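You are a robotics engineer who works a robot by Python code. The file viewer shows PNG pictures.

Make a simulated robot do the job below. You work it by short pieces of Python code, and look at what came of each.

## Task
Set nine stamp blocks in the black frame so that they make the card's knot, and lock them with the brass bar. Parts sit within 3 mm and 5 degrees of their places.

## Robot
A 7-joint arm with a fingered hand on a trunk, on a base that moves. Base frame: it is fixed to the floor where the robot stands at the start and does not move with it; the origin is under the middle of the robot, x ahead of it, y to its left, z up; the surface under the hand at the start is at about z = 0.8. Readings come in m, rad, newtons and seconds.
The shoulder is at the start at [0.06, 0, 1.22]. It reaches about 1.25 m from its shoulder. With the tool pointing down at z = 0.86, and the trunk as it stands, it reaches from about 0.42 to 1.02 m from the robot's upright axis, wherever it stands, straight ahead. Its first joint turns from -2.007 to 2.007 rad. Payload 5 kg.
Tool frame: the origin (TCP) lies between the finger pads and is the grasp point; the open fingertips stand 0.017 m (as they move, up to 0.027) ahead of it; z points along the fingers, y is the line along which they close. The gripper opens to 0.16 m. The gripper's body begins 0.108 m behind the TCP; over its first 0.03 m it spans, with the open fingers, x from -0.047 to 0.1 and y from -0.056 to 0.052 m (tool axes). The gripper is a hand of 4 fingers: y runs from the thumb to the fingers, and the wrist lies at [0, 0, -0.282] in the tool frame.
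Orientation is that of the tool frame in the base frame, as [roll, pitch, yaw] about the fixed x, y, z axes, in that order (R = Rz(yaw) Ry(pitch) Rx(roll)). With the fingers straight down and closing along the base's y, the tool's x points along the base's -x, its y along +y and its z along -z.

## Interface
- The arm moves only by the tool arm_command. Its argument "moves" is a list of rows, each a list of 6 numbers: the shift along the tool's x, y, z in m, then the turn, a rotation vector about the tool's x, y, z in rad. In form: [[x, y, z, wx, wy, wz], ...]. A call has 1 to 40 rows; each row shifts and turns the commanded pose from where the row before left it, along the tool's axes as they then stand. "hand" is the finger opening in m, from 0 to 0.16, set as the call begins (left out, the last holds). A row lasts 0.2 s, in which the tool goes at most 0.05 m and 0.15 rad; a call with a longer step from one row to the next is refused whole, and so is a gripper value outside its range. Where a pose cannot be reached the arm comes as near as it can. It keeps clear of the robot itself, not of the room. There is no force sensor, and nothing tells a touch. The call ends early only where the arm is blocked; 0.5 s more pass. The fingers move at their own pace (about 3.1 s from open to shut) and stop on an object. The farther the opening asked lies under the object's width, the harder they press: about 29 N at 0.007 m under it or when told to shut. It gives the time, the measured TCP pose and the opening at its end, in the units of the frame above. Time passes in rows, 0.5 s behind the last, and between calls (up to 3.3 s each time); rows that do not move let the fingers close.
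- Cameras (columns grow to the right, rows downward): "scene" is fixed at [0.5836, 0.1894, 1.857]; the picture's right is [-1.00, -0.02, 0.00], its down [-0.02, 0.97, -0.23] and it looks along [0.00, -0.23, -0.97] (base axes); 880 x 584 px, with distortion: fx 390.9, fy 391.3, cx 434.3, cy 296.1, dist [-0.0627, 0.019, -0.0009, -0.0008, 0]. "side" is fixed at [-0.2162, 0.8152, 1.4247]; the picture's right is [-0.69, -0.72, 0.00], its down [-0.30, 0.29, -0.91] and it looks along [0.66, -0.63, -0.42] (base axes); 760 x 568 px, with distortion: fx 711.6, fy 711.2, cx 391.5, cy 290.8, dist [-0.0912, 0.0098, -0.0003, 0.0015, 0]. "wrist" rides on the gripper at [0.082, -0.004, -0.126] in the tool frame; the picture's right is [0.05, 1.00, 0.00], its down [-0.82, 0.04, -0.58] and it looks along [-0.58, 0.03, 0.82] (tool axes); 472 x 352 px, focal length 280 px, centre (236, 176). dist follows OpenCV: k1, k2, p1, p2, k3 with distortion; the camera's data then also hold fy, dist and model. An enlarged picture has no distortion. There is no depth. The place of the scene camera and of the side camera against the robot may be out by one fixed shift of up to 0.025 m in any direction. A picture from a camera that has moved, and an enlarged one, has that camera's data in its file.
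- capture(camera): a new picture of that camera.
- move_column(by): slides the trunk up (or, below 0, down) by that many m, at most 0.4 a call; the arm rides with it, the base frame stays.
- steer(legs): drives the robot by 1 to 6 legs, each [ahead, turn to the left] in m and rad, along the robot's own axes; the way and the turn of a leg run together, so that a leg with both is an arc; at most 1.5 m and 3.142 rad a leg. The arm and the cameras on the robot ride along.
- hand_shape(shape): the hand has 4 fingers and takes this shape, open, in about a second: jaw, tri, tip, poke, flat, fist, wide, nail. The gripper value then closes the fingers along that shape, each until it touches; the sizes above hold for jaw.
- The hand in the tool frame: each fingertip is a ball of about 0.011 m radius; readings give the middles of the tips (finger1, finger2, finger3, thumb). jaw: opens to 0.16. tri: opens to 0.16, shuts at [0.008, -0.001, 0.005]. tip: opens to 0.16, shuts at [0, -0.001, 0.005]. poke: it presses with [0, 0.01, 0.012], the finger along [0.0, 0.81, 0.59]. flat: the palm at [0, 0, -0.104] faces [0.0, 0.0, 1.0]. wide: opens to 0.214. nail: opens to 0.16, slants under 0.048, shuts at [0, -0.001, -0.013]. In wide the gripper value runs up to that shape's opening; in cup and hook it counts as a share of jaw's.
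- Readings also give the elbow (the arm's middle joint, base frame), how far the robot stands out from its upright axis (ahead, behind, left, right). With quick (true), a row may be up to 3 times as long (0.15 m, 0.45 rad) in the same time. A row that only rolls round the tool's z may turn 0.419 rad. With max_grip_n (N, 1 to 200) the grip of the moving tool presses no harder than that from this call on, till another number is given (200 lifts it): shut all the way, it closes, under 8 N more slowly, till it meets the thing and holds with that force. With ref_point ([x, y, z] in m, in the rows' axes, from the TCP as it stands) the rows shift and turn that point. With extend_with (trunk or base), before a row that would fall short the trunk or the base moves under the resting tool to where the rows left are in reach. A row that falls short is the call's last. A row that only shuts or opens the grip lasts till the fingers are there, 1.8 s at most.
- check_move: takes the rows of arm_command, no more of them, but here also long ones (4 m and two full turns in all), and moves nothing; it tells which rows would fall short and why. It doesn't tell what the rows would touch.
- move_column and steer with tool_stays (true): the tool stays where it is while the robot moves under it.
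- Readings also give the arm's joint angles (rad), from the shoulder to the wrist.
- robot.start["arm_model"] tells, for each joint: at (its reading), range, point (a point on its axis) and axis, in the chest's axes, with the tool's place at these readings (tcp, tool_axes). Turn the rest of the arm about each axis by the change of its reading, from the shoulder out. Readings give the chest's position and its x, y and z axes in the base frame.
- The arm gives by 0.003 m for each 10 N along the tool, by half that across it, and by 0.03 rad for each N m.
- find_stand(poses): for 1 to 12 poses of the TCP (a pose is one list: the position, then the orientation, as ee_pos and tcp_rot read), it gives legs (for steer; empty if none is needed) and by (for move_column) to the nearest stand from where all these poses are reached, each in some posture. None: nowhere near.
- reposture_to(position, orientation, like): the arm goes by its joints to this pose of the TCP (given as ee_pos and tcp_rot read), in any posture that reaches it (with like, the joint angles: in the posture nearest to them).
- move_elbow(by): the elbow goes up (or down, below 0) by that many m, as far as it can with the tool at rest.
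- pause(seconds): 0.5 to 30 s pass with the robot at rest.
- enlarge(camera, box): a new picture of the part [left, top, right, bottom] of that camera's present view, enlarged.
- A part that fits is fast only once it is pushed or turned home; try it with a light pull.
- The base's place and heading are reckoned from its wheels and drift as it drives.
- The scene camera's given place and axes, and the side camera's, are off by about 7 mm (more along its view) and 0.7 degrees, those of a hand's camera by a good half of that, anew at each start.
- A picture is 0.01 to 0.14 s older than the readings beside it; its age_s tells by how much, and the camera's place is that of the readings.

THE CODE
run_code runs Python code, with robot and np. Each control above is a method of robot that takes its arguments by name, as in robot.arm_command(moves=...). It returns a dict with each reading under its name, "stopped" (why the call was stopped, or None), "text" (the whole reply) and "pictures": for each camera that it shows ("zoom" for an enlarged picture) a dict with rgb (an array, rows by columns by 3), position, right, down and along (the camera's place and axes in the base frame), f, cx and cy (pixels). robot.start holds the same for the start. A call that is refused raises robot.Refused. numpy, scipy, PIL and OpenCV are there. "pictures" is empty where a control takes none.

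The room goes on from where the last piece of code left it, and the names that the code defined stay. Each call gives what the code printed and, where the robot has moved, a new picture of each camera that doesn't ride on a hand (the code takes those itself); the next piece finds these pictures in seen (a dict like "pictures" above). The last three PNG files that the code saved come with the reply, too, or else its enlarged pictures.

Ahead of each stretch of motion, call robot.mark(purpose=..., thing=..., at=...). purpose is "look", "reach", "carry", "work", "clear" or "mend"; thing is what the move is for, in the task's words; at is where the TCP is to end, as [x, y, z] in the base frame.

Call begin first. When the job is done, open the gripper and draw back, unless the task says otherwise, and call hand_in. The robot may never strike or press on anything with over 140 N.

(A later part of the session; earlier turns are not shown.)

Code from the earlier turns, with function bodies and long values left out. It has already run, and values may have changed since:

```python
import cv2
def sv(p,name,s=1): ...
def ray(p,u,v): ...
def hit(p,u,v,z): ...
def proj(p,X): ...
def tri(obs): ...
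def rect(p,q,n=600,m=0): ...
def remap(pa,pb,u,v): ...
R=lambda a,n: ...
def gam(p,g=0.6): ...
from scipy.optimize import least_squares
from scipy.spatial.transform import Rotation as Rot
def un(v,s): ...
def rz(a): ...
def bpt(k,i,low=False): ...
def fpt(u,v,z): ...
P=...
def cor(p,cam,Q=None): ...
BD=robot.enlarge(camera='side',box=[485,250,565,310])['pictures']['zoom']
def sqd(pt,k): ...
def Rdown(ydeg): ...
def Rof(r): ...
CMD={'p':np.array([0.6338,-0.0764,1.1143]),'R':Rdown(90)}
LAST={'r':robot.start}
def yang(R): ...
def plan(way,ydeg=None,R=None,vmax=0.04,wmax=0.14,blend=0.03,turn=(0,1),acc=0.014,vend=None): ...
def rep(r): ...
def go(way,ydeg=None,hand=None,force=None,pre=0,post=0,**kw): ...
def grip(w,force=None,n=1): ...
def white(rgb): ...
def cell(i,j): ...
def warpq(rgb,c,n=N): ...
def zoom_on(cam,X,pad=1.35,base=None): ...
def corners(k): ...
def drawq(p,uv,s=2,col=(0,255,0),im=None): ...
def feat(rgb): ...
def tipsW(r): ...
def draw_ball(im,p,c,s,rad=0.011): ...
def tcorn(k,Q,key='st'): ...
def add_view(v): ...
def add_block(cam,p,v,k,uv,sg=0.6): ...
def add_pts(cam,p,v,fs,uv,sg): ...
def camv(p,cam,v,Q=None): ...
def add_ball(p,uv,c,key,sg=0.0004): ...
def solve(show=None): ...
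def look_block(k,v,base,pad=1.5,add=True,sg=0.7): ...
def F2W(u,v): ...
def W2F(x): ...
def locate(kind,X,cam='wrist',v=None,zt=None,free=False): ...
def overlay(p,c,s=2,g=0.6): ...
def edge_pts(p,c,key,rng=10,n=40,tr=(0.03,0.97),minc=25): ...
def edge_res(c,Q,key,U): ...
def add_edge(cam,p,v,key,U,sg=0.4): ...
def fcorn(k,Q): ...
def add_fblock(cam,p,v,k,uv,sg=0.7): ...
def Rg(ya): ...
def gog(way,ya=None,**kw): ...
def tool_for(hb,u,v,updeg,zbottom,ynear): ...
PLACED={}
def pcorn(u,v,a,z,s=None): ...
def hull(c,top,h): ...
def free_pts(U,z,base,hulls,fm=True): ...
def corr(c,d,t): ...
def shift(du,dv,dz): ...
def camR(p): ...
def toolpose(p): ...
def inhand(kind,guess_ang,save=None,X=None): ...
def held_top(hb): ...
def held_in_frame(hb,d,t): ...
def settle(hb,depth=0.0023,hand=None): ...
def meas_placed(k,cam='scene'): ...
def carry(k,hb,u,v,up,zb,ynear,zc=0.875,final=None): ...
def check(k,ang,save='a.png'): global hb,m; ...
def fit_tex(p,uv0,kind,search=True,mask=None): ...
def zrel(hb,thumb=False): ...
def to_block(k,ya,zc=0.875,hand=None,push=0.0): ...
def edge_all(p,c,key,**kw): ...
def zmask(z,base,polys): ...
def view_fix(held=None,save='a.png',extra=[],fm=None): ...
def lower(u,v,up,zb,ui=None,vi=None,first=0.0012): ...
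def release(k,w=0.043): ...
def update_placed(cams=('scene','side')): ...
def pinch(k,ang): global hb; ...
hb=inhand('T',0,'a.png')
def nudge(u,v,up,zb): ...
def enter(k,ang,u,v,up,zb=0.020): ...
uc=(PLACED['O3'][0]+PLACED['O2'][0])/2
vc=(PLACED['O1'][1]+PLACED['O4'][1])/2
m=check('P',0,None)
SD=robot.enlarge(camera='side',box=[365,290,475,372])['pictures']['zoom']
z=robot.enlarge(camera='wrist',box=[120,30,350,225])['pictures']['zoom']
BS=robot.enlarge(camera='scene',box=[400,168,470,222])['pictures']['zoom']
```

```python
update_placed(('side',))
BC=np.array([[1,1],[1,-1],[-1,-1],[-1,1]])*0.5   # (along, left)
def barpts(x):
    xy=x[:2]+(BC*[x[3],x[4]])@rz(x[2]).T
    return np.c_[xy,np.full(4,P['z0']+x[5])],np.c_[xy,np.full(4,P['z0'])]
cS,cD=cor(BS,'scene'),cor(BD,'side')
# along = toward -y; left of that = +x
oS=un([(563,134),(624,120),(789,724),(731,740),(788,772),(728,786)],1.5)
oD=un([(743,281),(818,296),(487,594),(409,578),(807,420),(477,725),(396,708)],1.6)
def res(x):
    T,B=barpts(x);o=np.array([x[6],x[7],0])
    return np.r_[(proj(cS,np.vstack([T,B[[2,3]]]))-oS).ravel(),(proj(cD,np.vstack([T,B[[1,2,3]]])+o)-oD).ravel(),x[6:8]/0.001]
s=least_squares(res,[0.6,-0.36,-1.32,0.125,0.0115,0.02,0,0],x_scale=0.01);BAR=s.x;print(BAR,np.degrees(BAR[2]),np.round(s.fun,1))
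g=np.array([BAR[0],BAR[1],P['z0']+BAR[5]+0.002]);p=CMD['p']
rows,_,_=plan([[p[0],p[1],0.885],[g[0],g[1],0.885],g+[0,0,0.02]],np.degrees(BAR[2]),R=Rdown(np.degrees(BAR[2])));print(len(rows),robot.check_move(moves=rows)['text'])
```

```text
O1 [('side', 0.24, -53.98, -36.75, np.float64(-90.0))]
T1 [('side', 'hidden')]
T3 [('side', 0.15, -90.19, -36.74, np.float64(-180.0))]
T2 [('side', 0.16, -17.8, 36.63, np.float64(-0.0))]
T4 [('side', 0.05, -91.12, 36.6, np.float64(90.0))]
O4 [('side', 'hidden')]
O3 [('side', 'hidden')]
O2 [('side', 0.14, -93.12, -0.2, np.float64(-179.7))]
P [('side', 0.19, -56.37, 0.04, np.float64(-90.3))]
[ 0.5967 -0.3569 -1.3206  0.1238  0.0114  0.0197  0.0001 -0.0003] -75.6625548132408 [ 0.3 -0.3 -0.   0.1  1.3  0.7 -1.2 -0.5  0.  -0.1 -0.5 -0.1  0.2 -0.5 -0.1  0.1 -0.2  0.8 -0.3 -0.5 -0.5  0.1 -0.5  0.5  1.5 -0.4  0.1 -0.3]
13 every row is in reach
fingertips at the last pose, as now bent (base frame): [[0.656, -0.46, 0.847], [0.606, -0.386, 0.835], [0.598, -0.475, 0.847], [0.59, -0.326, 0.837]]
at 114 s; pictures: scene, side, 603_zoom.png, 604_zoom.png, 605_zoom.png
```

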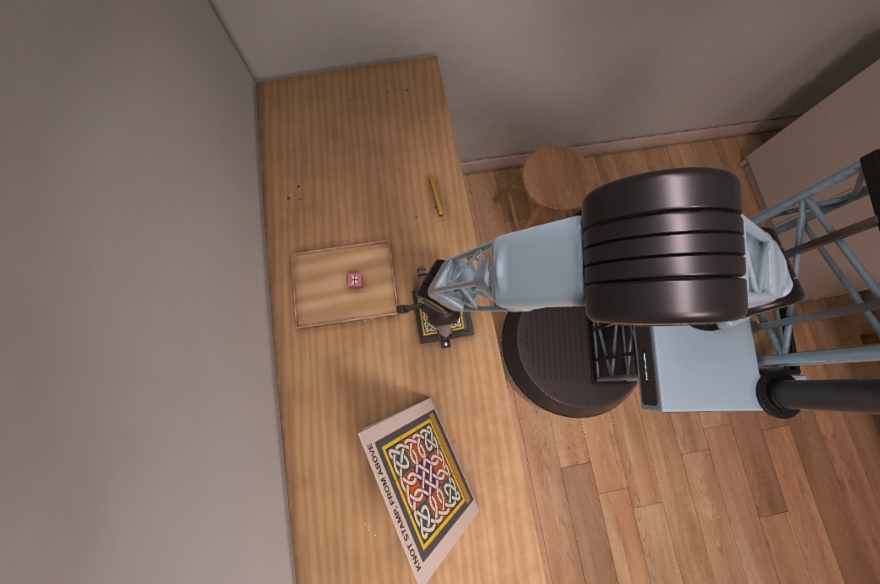

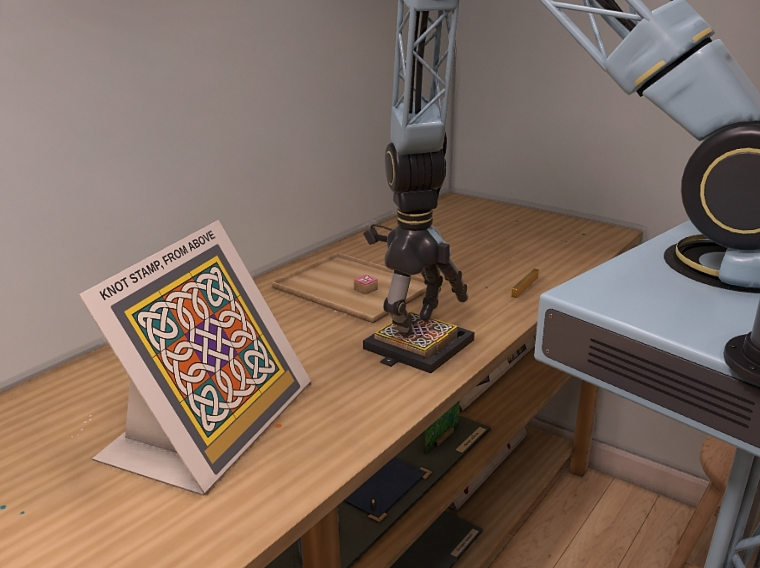

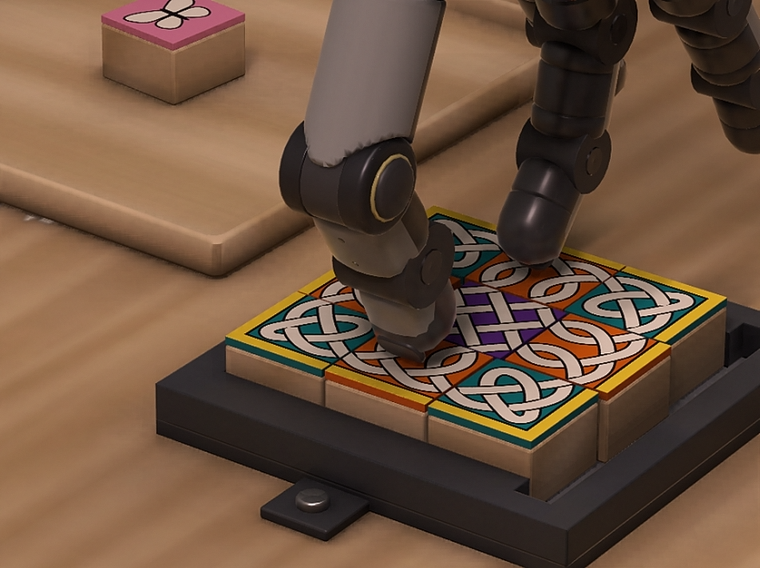

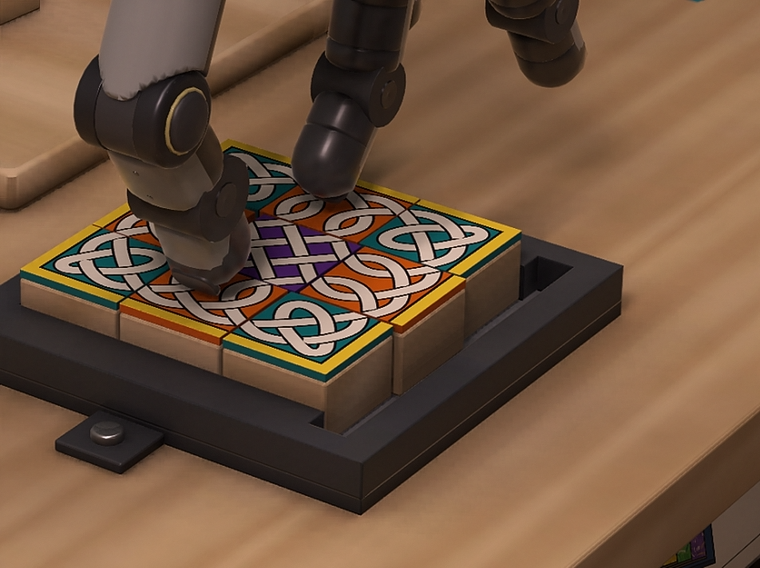

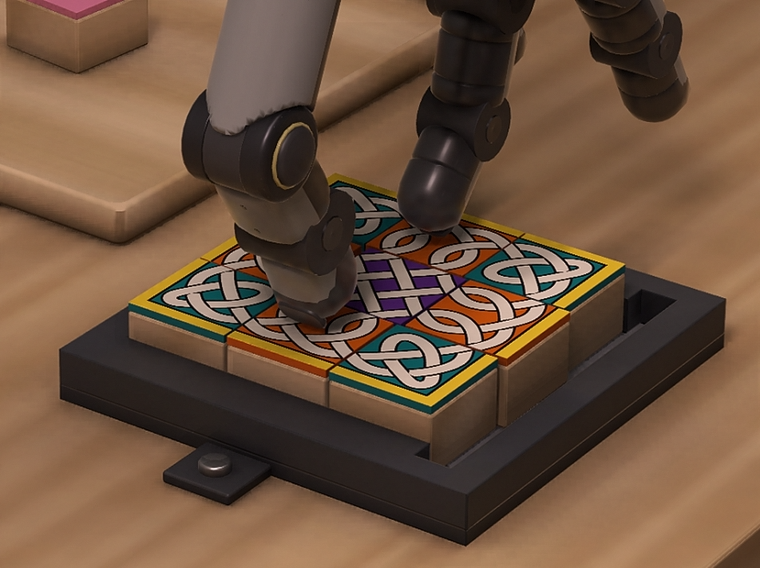

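```python
TH=np.radians(0.9)
g=np.array([BAR[0],BAR[1],P['z0']+BAR[5]+0.001]);p=CMD['p']
robot.mark(purpose='reach',thing='brass bar',at=[float(x) for x in g])
r=gog([[p[0],p[1],0.885],[g[0],g[1],0.885],g+[0,0,0.004]],np.degrees(BAR[2]),hand=0.139,blend=[0.016,0.03],turn=(0.15,0.8),vend=(0.006,0.012),vmax=0.035)
base=robot.capture(camera='wrist')['pictures']['wrist'];cb=cor(base,'wrist');T,B=barpts(BAR)
z=robot.enlarge(camera='wrist',box=[70,60,410,260])['pictures']['zoom'];cz=cor(z,'wrist')
im=cv2.resize(gam(z,0.7),None,fx=3,fy=3,interpolation=cv2.INTER_CUBIC);drawq(z,proj(cz,T),3,im=im);drawq(z,proj(cz,B),3,col=(255,0,0),im=im);sv(im,'a.png')
SD=robot.enlarge(camera='side',box=[485,245,570,310])['pictures']['zoom'];sv(gam(SD,0.6),'b.png',1.5)
```

```text
16 rows
t 117.5 stop None pos [0.5997, -0.3564, 0.8244] err mm [3.  0.5 1.6] rot err deg [ 0.02 -0.05 -0.01] grip 0.1399
  tips [[0.0305, 0.1218, -0.013], [0.0003, 0.0801, 0.0068], [-0.0301, 0.1216, -0.0129], [0.0003, -0.083, 0.0034]] j [0.382, 0.894, -0.257, 1.836, 0.443, 0.454, 0.374]
at 117 s; pictures: scene, side, a.png, b.png
```

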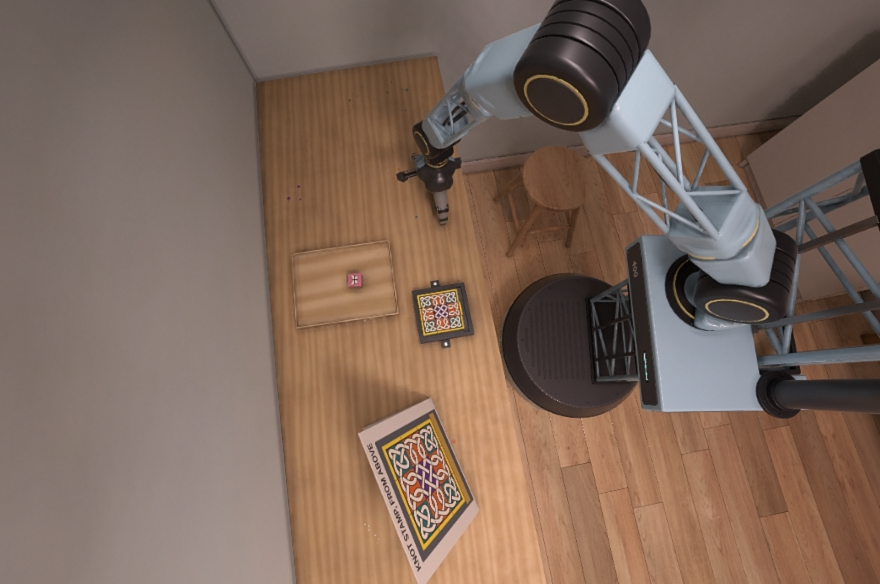

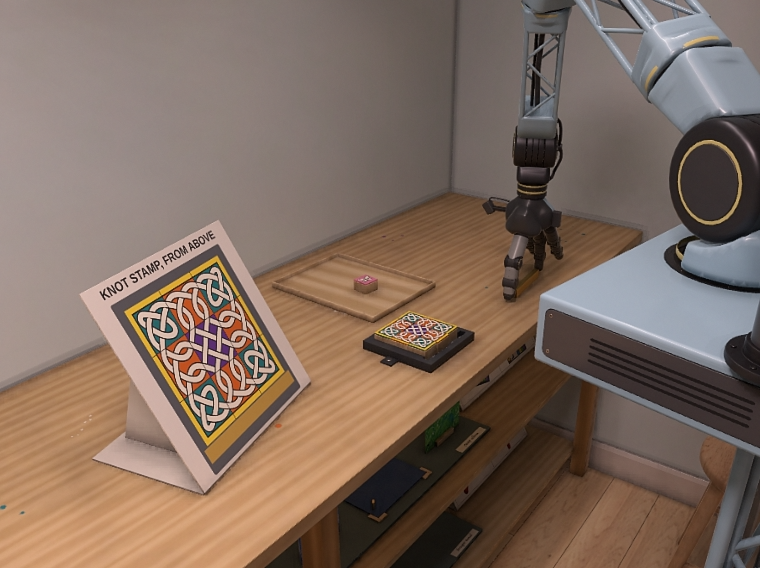

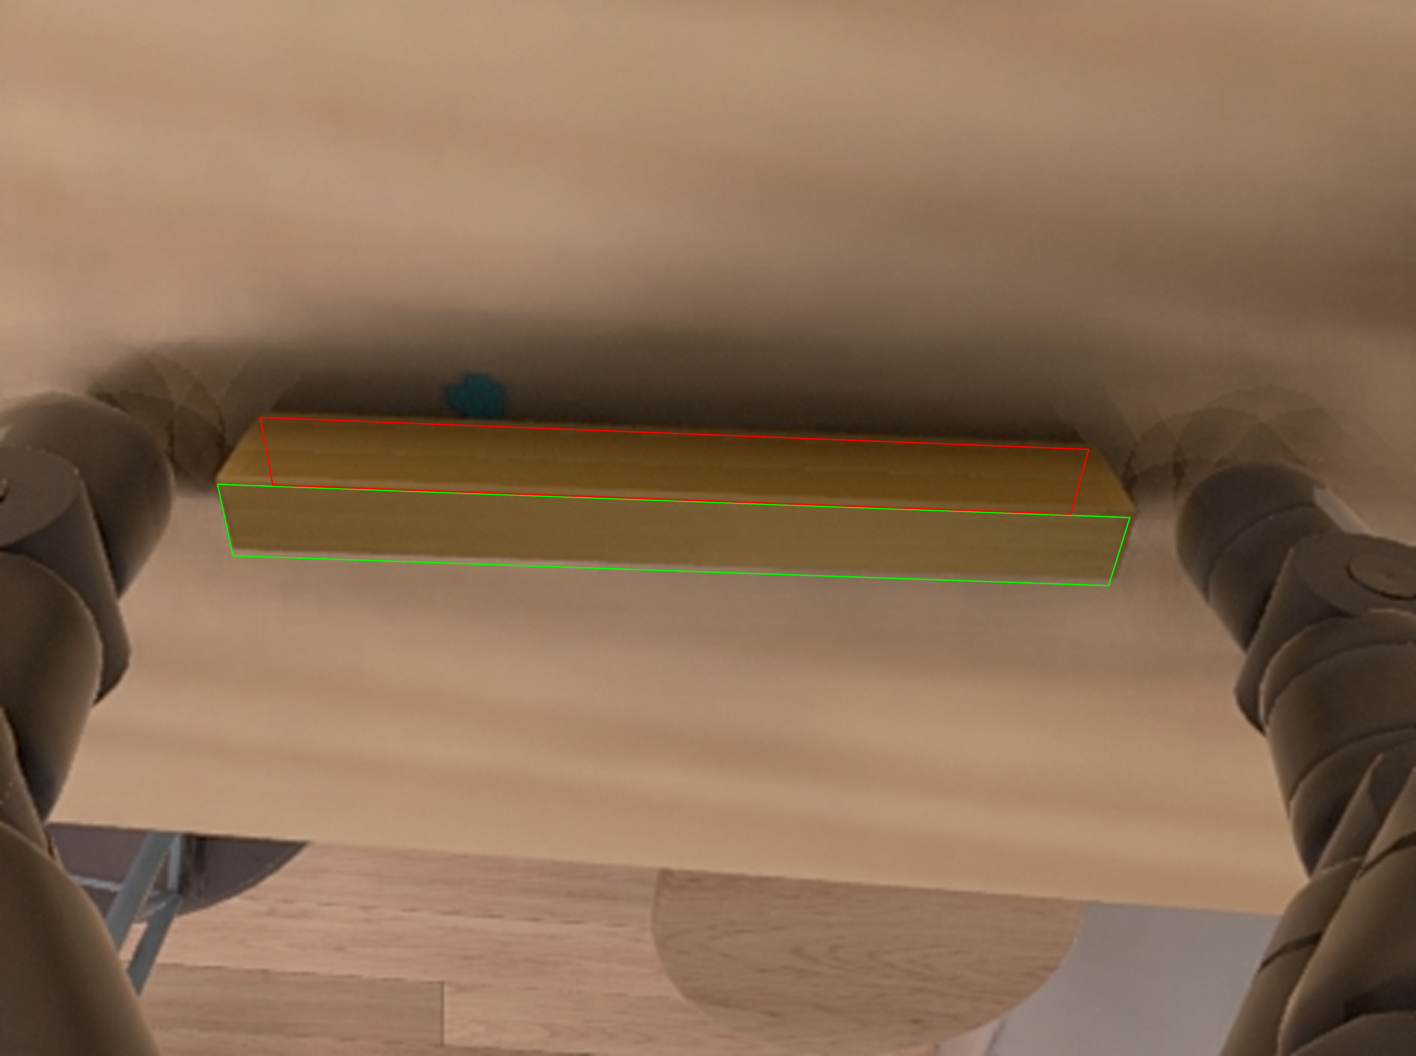

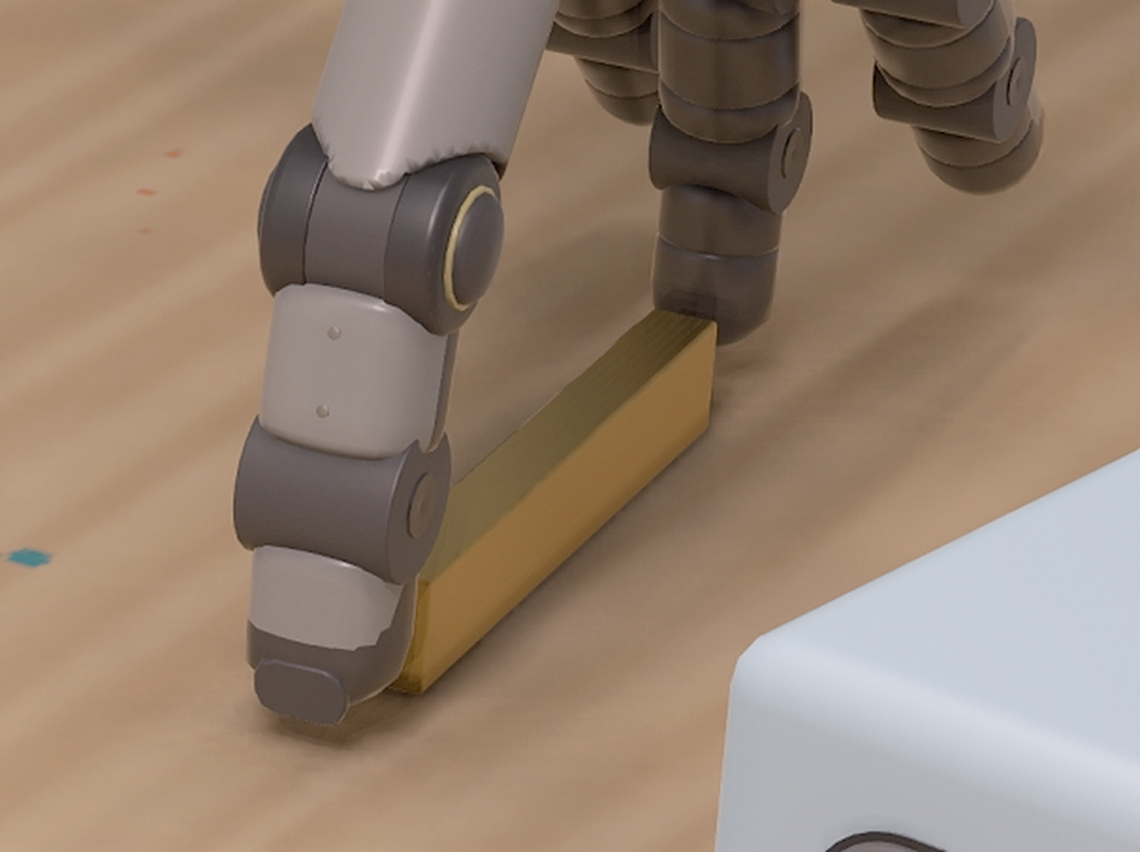

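```python
update_placed()
t,R=toolpose(base)
o=un([(1135,512),(1115,580),(231,549),(217,480),(1091,445),(262,413)],3)
def res(x):
    T,B=barpts(np.r_[x[:3],x[3],BAR[4],BAR[5]]);return (proj(cz,np.vstack([T,B[[0,3]]]))-o).ravel()
s=least_squares(res,BAR[:4],x_scale=0.01);print(s.x,np.degrees(s.x[2]),np.round(s.fun,1))
bt=R.T@(np.array([s.x[0],s.x[1],P['z0']+BAR[5]])-t);print(bt*1000,np.degrees(s.x[2])-yang(R))
e=R@(bt-np.array([0.0003,-0.0004,0.0012]))
r=gog([CMD['p']+e],yang(CMD['R'])+np.degrees(s.x[2])-yang(R),acc=0.004,hand=0.131)
r=grip(0.117,force=15)
z=robot.enlarge(camera='wrist',box=[70,60,410,260])['pictures']['zoom'];sv(gam(z,0.7),'a.png',3)
SD=robot.enlarge(camera='side',box=[485,245,570,310])['pictures']['zoom'];sv(gam(SD,0.6),'b.png',1.5)
```

```text
O1 [('scene', 0.1, -53.92, -36.8, np.float64(-90.0)), ('side', 0.07, -53.97, -36.72, np.float64(-90.0))]
T1 [('scene', 0.1, -17.97, -36.8, np.float64(-90.0)), ('side', 0.06, -17.99, -36.68, np.float64(-90.1))]
T3 [('scene', 0.1, -90.27, -36.84, np.float64(-180.1)), ('side', 0.13, -90.19, -36.75, np.float64(-180.0))]
T2 [('scene', 0.1, -17.91, 36.48, np.float64(-0.0)), ('side', 0.13, -17.84, 36.58, np.float64(0.0))]
T4 [('scene', 0.1, -91.16, 36.58, np.float64(90.0)), ('side', 0.05, -91.12, 36.6, np.float64(90.0))]
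O4 [('scene', 0.1, -54.35, 36.42, np.float64(90.2)), ('side', 0.06, -54.41, 36.61, np.float64(90.2))]
O3 [('scene', 0.1, -18.05, 0.4, np.float64(-0.3)), ('side', 0.14, -18.11, 0.63, np.float64(-0.3))]
O2 [('scene', 0.1, -93.18, -0.34, np.float64(-179.7)), ('side', 0.13, -93.09, -0.22, np.float64(-179.7))]
P [('scene', 0.13, -56.22, -0.01, np.float64(-90.4)), ('side', 0.04, -56.3, 0.1, np.float64(-90.4))]
[ 0.5976 -0.357  -1.32    0.1242] -75.63302799549777 [-0.1  0.  -0.6  0.2  0.5  0.6  0.1 -0.4  0.7 -0.3 -0.6 -0.2]
[-2.2306 -0.3975  5.4112] 0.028009956006243897
2 rows
t 118.3 stop None pos [0.5972, -0.3575, 0.8189] err mm [2.9 0.1 0.3] rot err deg [ 0.02 -0.05 -0.04] grip 0.1318
  tips [[0.0311, 0.1189, -0.0101], [0.0003, 0.0742, 0.0071], [-0.0298, 0.1195, -0.0097], [-0.0008, -0.0778, 0.0049]] j [0.387, 0.899, -0.251, 1.84, 0.447, 0.445, 0.368]
t 119.6 stop None pos [0.5972, -0.3573, 0.8189] err mm [2.9 0.3 0.3] rot err deg [ 0.13 -0.03 -0.04] grip 0.1208
  tips [[0.0297, 0.1082, -0.0025], [-0.0001, 0.0693, 0.0072], [-0.0304, 0.108, -0.0011], [0.0005, -0.0729, 0.0045]] j [0.389, 0.899, -0.251, 1.838, 0.447, 0.447, 0.368]
at 120 s; pictures: scene, side, a.png, b.png
```

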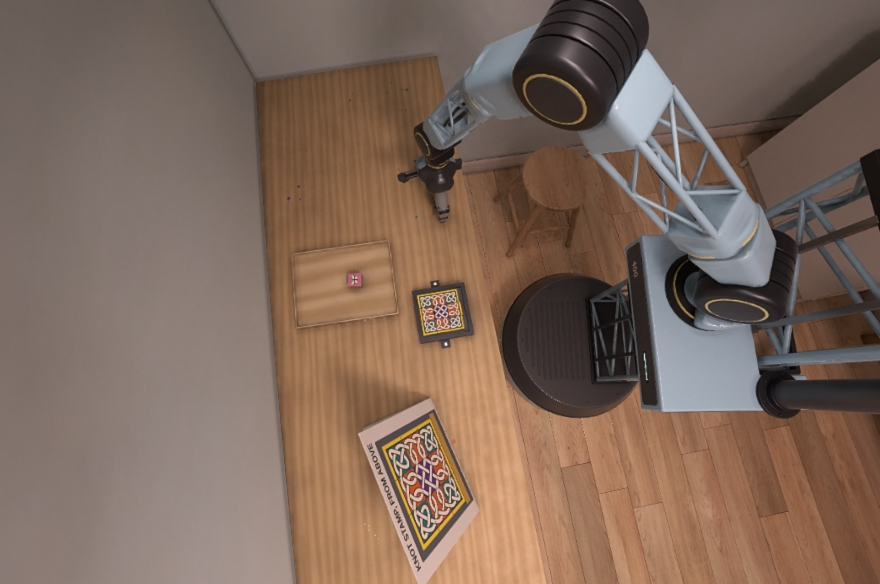

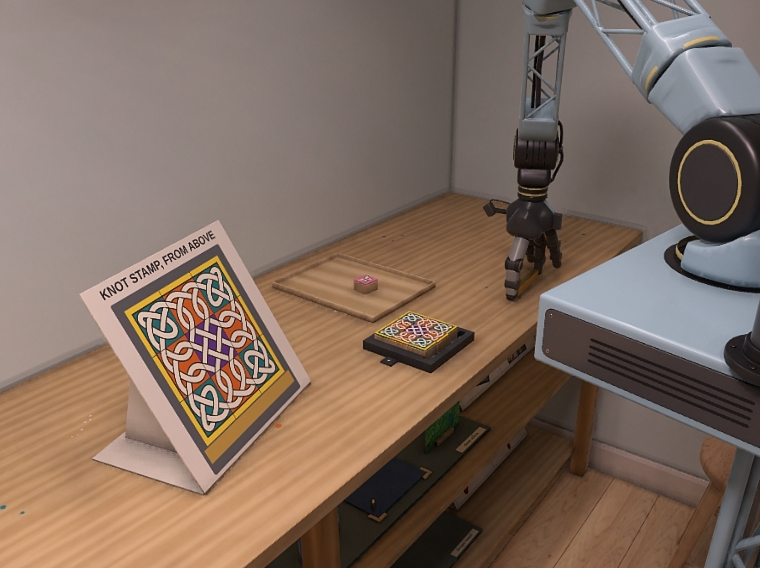

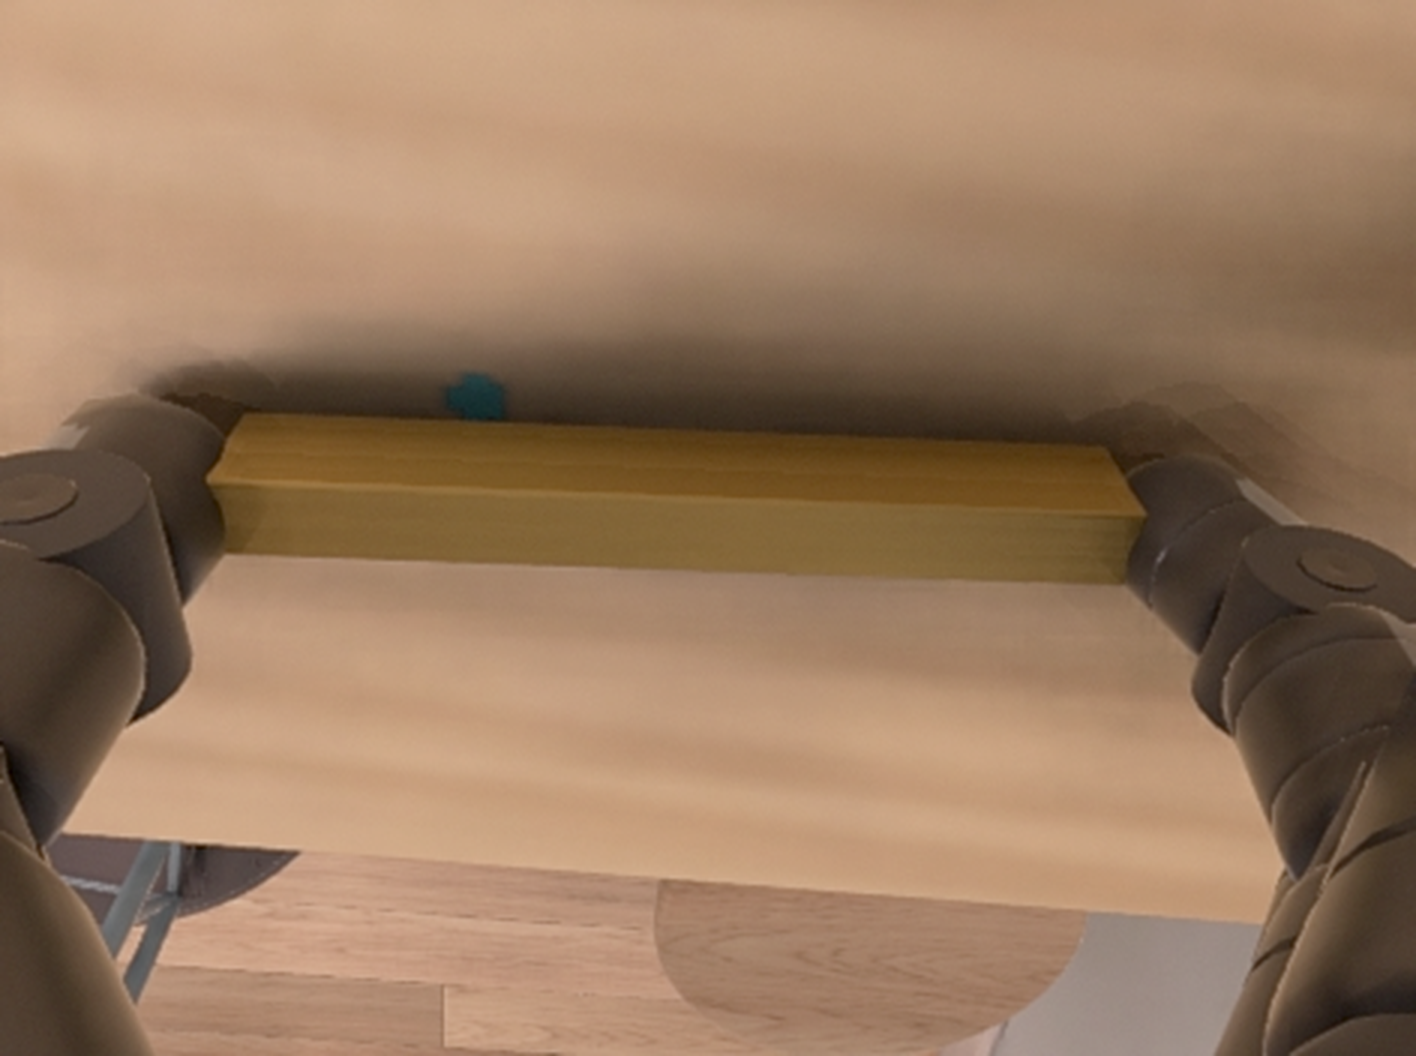

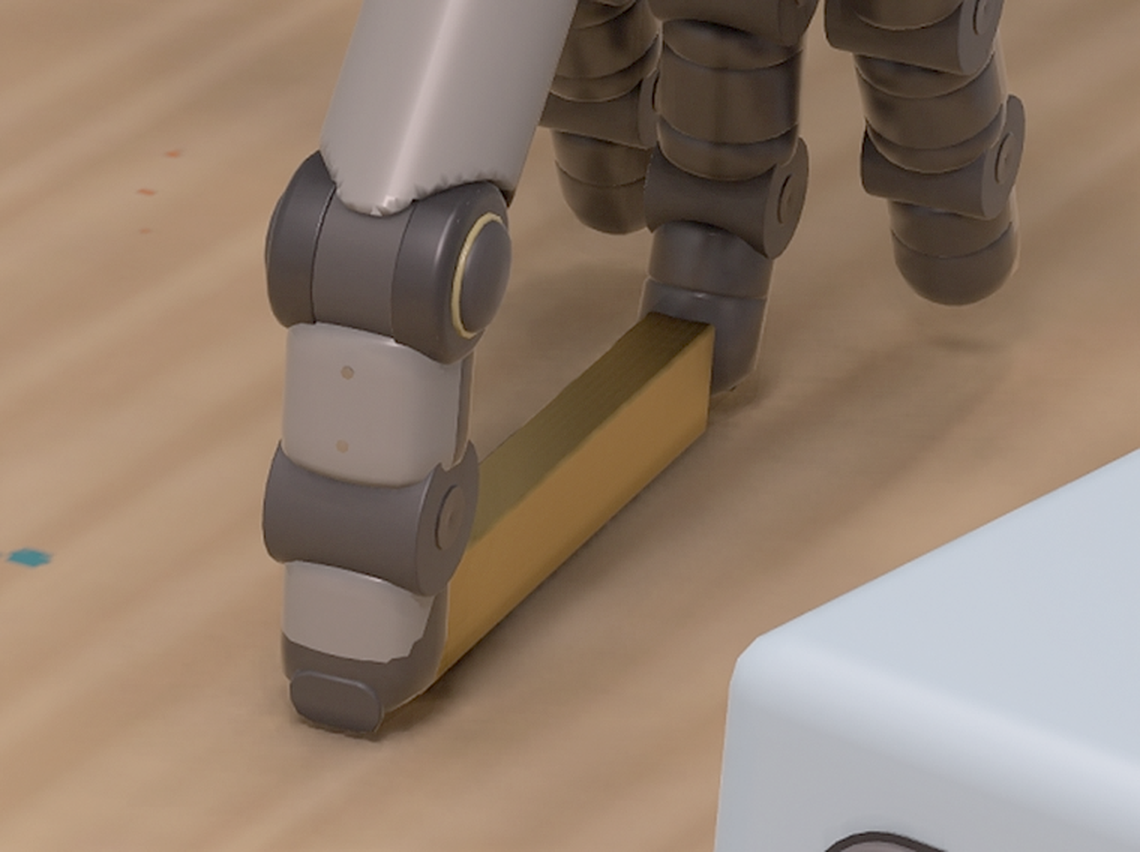

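```python
BL,BWd,BH=0.1242,0.0115,0.0198
LT=np.c_[BC*[BL,BWd],np.zeros(4)];LB=LT-[0,0,BH]
def bar_pose(z,o,idx):
    cz=cor(z,'wrist');t,R=toolpose(z);LAST['t'],LAST['R']=t,R;L=np.vstack([LT,LB])[idx]
    def Rb(x): return Rot.from_rotvec([x[3],x[4],0]).as_matrix()@Rot.from_rotvec([0,0,x[5]]).as_matrix()
    s=least_squares(lambda x:(proj(cz,x[:3]+L@Rb(x).T)-o).ravel(),[*t,0,0,np.radians(yang(R))],x_scale=[.01]*3+[.3]*3);x=s.x
    pt=R.T@(x[:3]-t);print('bar in tool mm',np.round(pt*1000,2),'tilt',np.round(np.degrees(x[3:5]),2),'vs tool y',round(np.degrees(x[5])-yang(R),2),'world',x[:3],'res',np.round(np.abs(s.fun).max(),2))
    return pt,R.T@Rb(x)
hbar=bar_pose(z,un([(1146,514),(1127,585),(222,552),(207,481),(1104,447),(246,413)],3),[0,1,2,3,4,7])
t,R=toolpose(z);tw=t+np.array(r['fingertips'])@R.T;print(tw[[1,3],2]-P['z0'])
im=cv2.resize(gam(SD,0.6),None,fx=1.5,fy=1.5,interpolation=cv2.INTER_CUBIC)
for i in (1,3): draw_ball(im,cor(SD,'side'),tw[i],1.5,0.013 if i==3 else 0.011)
sv(im,'b.png')
```

```text
bar in tool mm [-0.19  0.09  1.48] tilt [0.77 0.97] vs tool y -0.47 world [ 0.5966 -0.3563  0.8169] res 1.18
[0.0139 0.0148]
at 120 s; pictures: b.png
```

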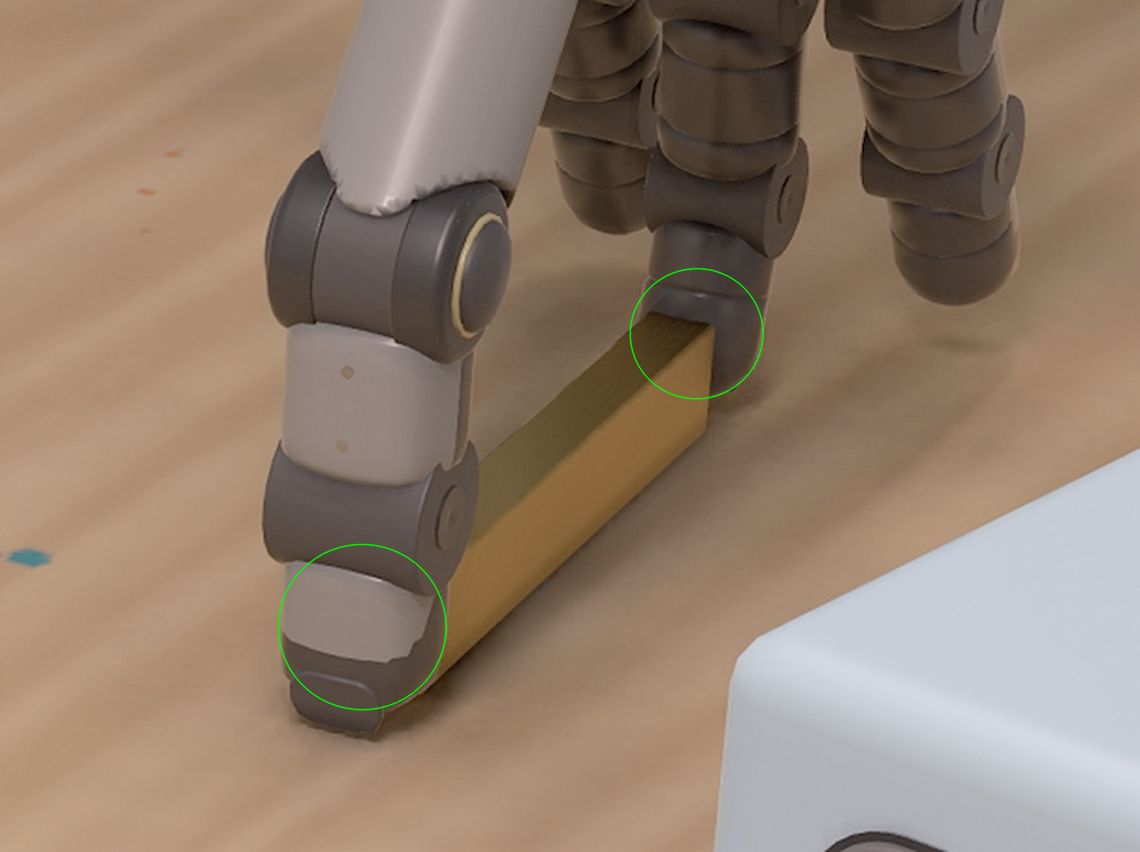

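```python
ya=np.degrees(P['fa'])-90+0.2
tg=np.array([*F2W(-0.1210,0.0),P['zfl']+0.0150+BH+0.0008]);p=CMD['p']
robot.mark(purpose='carry',thing='brass bar',at=[*map(float,F2W(-0.1153,0)),0.833])
r=gog([[p[0],p[1],0.868],[tg[0],tg[1],0.868],tg],ya,blend=0.02,turn=(0.15,0.8),vmax=0.032,acc=0.009,vend=(0.005,0.012))
base=robot.capture(camera='wrist')['pictures']['wrist'];sv(overlay(base,cor(base,'wrist'),2.8,0.7),'a.png')
z=robot.enlarge(camera='wrist',box=[70,60,410,260])['pictures']['zoom'];sv(gam(z,0.7),'b.png',3)
SD=robot.enlarge(camera='side',box=[385,295,495,377])['pictures']['zoom'];sv(gam(SD,0.6),'c.png',1.5)
```

```text
18 rows
t 123.6 stop None pos [0.5194, -0.0192, 0.8416] err mm [1.1 1.8 2.8] rot err deg [0.28 0.11 0.23] grip 0.1276
  tips [[0.0297, 0.0972, 0.0042], [-0.0001, 0.0693, 0.0072], [-0.03, 0.0979, 0.004], [-0.0001, -0.0727, 0.0039]] j [-0.11, 0.707, -0.164, 2.307, 0.628, 0.164, 0.749]
at 124 s; pictures: scene, side, a.png, b.png, c.png
```

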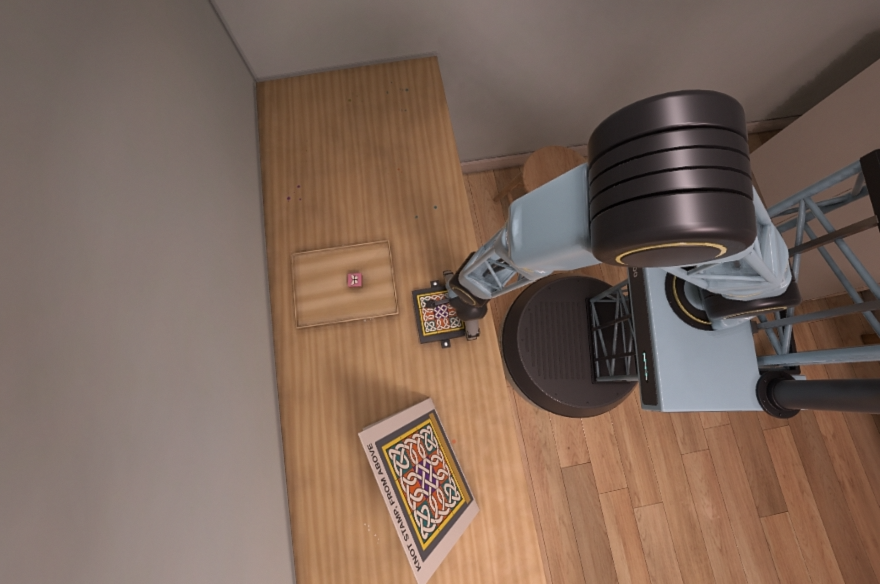

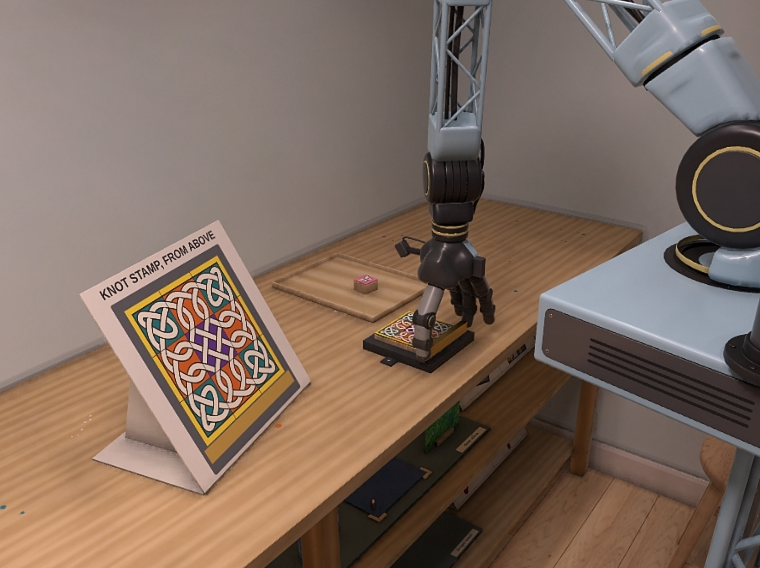

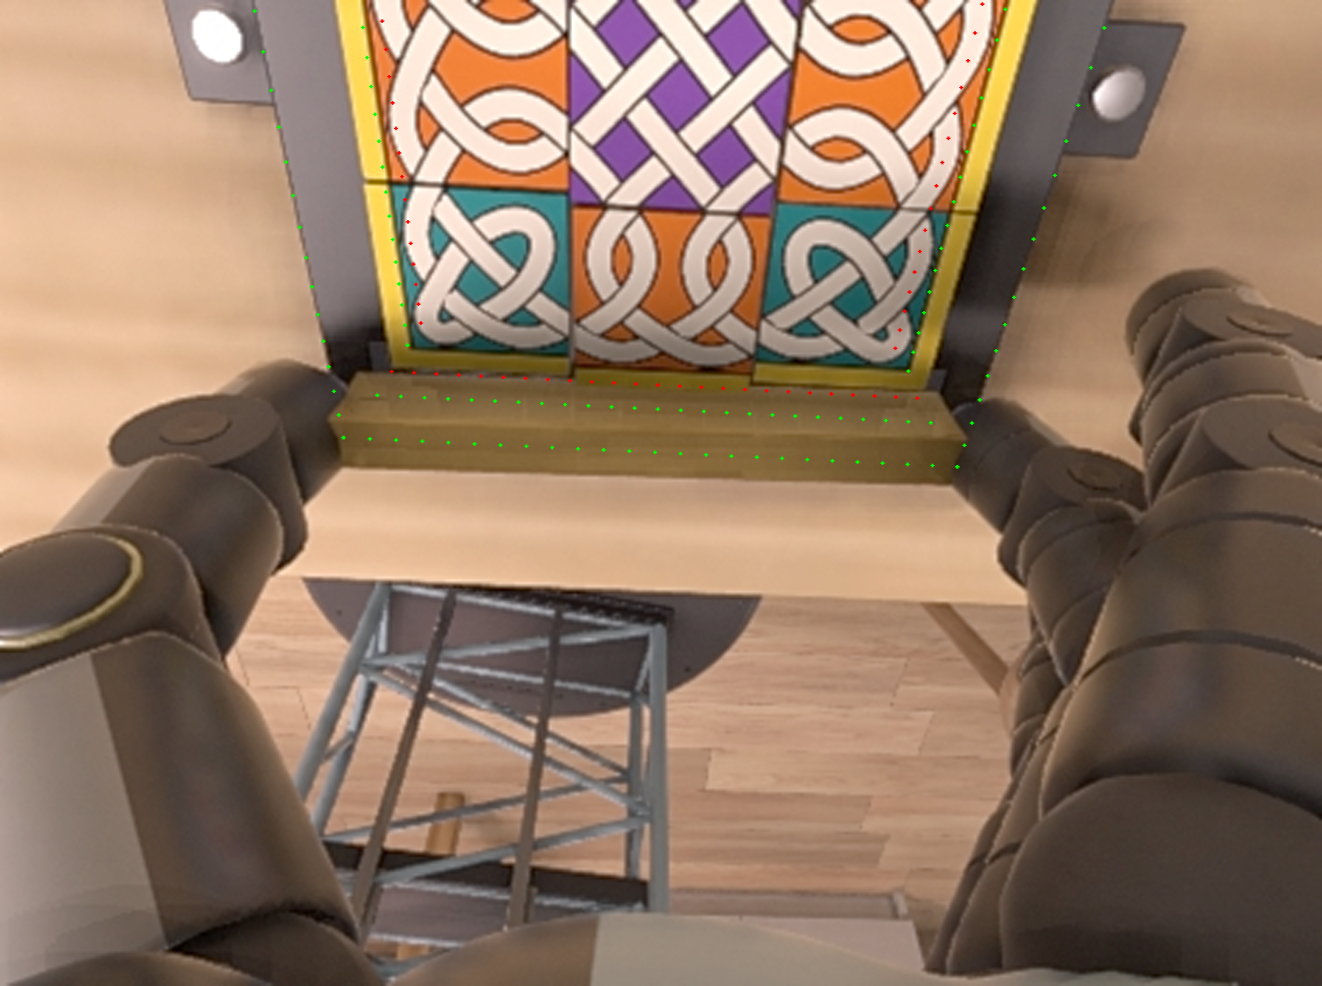

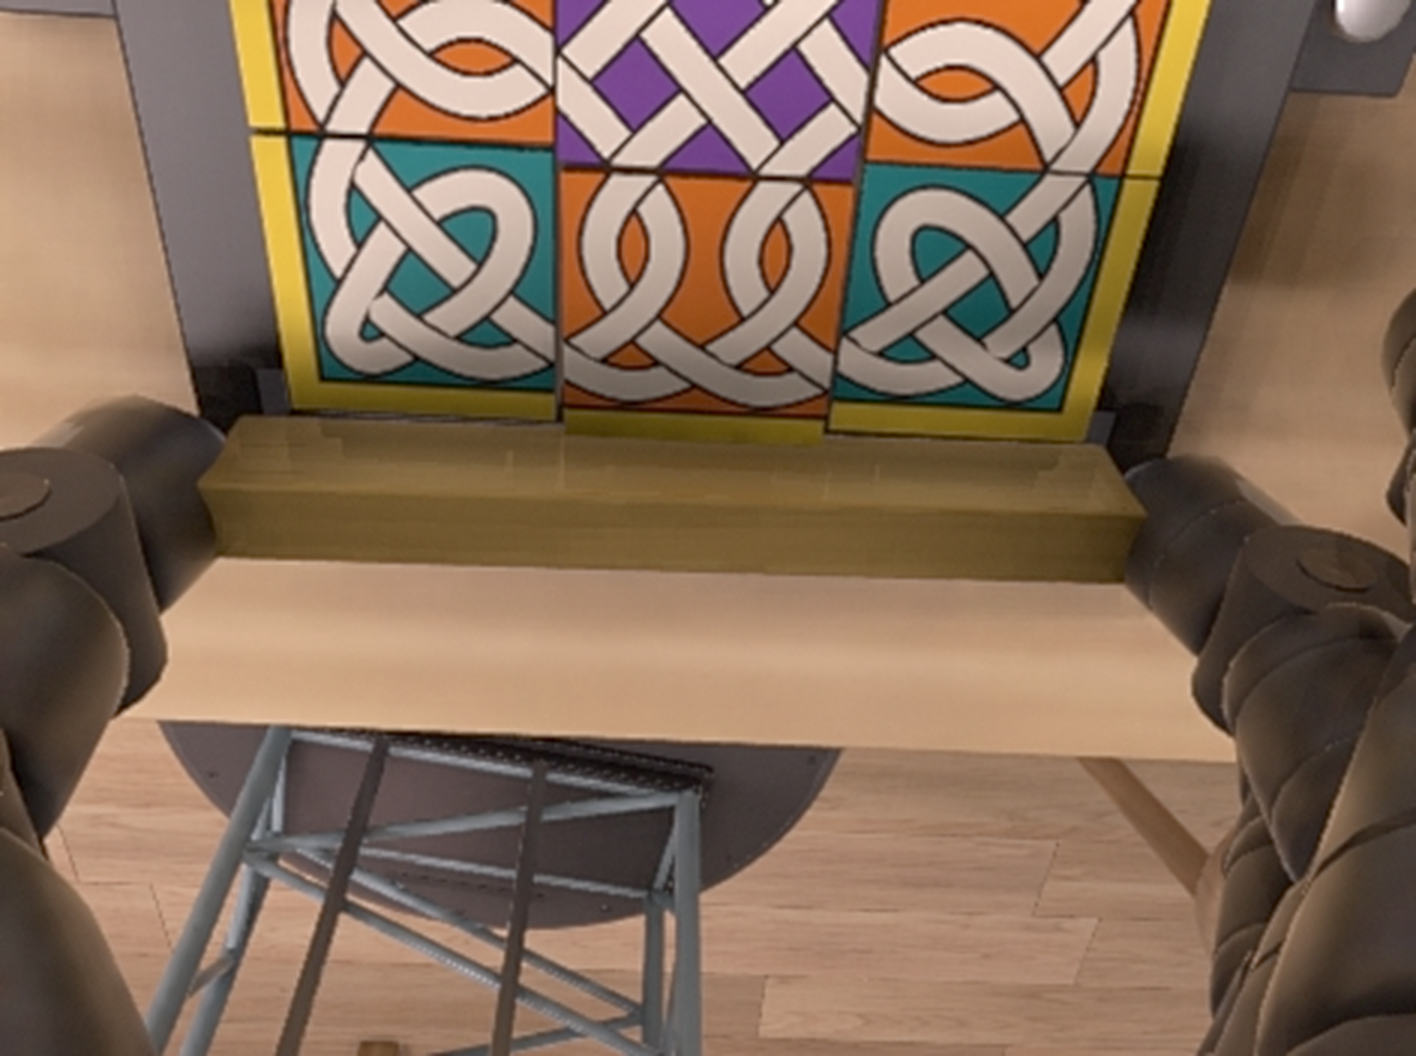

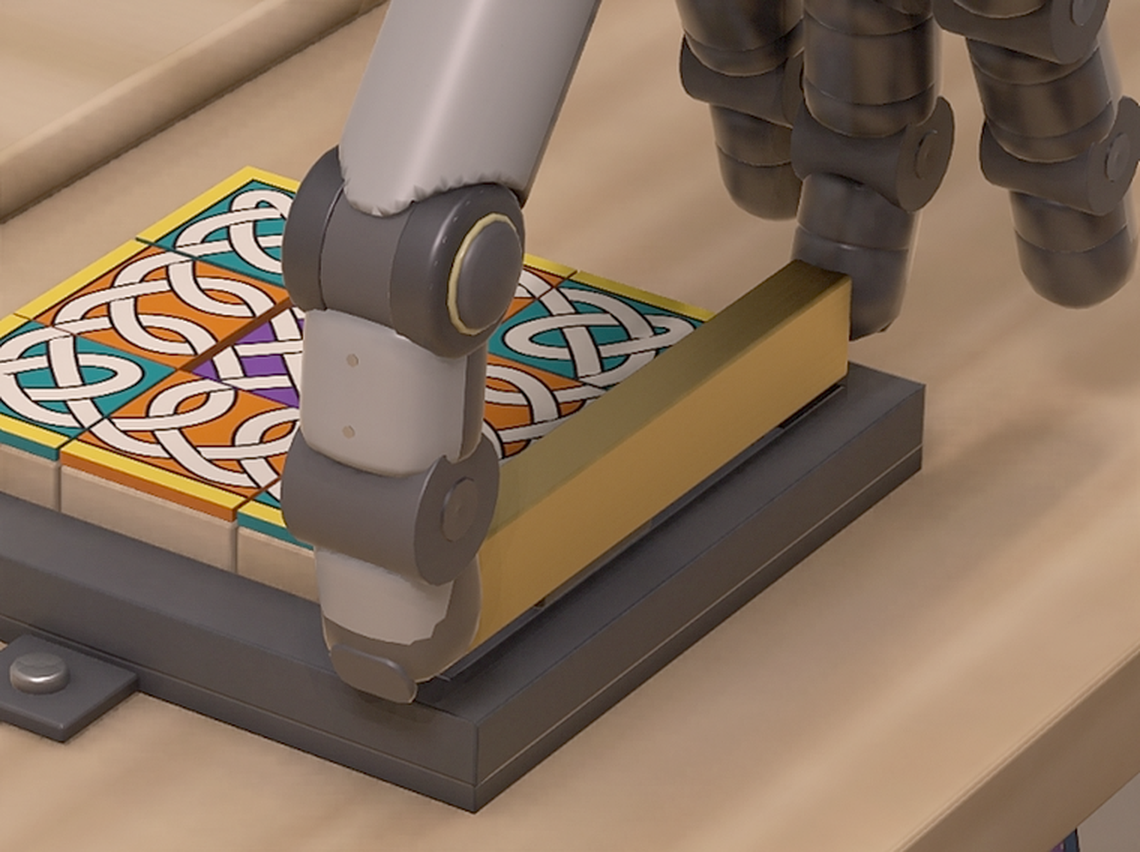

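```python
FB=[np.array(x)/2.8 for x in ([(350,370),(270,345),(215,385),(100,430),(95,480),(0,525),(0,986),(410,986),(235,660),(315,540),(355,470)],
 [(945,400),(1000,385),(1110,435),(1118,255),(1322,245),(1322,986),(915,986),(1015,620),(940,490)],[(322,362),(972,382),(972,492),(322,477)])]
d,t,E=view_fix(None,'a.png',fm=FB)
L8=np.vstack([LT,LB])
def Rbx(x): return Rot.from_rotvec([x[3],x[4],0]).as_matrix()@Rot.from_rotvec([0,0,x[5]]).as_matrix()
def linres(c,A,B,uv):
    a,b_=proj(c,[A,B]);n=np.array([a[1]-b_[1],b_[0]-a[0]]);return (np.atleast_2d(uv)-a)@n/np.linalg.norm(n)
cz=corr(cor(z,'wrist'),d,t);cd=cor(SD,'side')
ow=un([(1146,516),(1124,584),(215,555),(198,485),(1099,447),(242,417)],3)
def res(x):
    X=x[:3]+L8@Rbx(x).T
    return np.r_[(proj(cz,X[[0,1,2,3,4,7]])-ow).ravel()/0.4,(proj(cd,X[[0,1,5]])-un([(796,259),(851,275),(847,374)],1.5)).ravel()/1.0,
      linres(cd,X[1],X[2],un([(490,533)],1.5)),linres(cd,X[5],X[6],un([(475,650)],1.5)),linres(cd,X[0],X[3],un([(500,462)],1.5))]
s=least_squares(res,[*t,0,0,np.radians(-80)],x_scale=[.01]*3+[.3]*3);print(np.round(s.fun,1));x=s.x
def bar_report(c,Rb):
    X=c+L8@Rb.T
    F=np.array([[*W2F(q_),q_[2]-P['zfl']] for q_ in X])*1000
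    print('bar bottom corners (u,v,h) mm',np.round(F[4:],2).tolist());print(' top',np.round(F[:4],2).tolist())
    a=np.degrees(np.arctan2(Rb[1,0],Rb[0,0])-P['fa']);print(' bottom centre',np.round(F[4:].mean(0),2),'yaw',round(a,2));return F[4:].mean(0)[:2]/1000,a,F[4:,2].mean()/1000
m=bar_report(x[:3],Rbx(x))
t0,R0=toolpose(z);Rv=Rot.from_rotvec(d[3:]).as_matrix();Rc=Rv@R0;tc=t+d[:3]+Rv@(t0-t)
hbar=(Rc.T@(x[:3]-tc),Rc.T@Rbx(x));print(hbar[0]*1000)
```

```text
view fix mm [-0.6  -0.05 -0.51] deg [ 0.08 -0.06 -0.04] [('lO', 18, 0.2), ('rO', 13, -0.2), ('rO', 3, -0.0)] [('O1', [0.07, -0.02]), ('T3', [0.03, 0.07]), ('T4', [-0.13, 0.03]), ('O4', [-0.11, 0.04]), ('O2', [0.0, 0.05]), ('P', [0.08, -0.09])]
[ 0.2 -1.  -0.1  1.9 -1.1  2.9 -0.5 -1.5  1.2 -0.6  1.  -1.3 -1.2 -0.2  0.2 -0.1  0.3  1.7 -0.4 -0.3  1.6]
bar bottom corners (u,v,h) mm [[-112.68, -60.51, 15.13], [-124.17, -60.62, 15.36], [-125.25, 63.56, 17.26], [-113.76, 63.67, 17.03]]
 top [[-112.28, -60.81, 34.93], [-123.78, -60.92, 35.16], [-124.86, 63.26, 37.05], [-113.36, 63.37, 36.82]]
 bottom centre [-118.96    1.52   16.2 ] yaw -89.5
[ 0.0141 -0.7567  0.5663]
at 124 s; pictures: a.png
```

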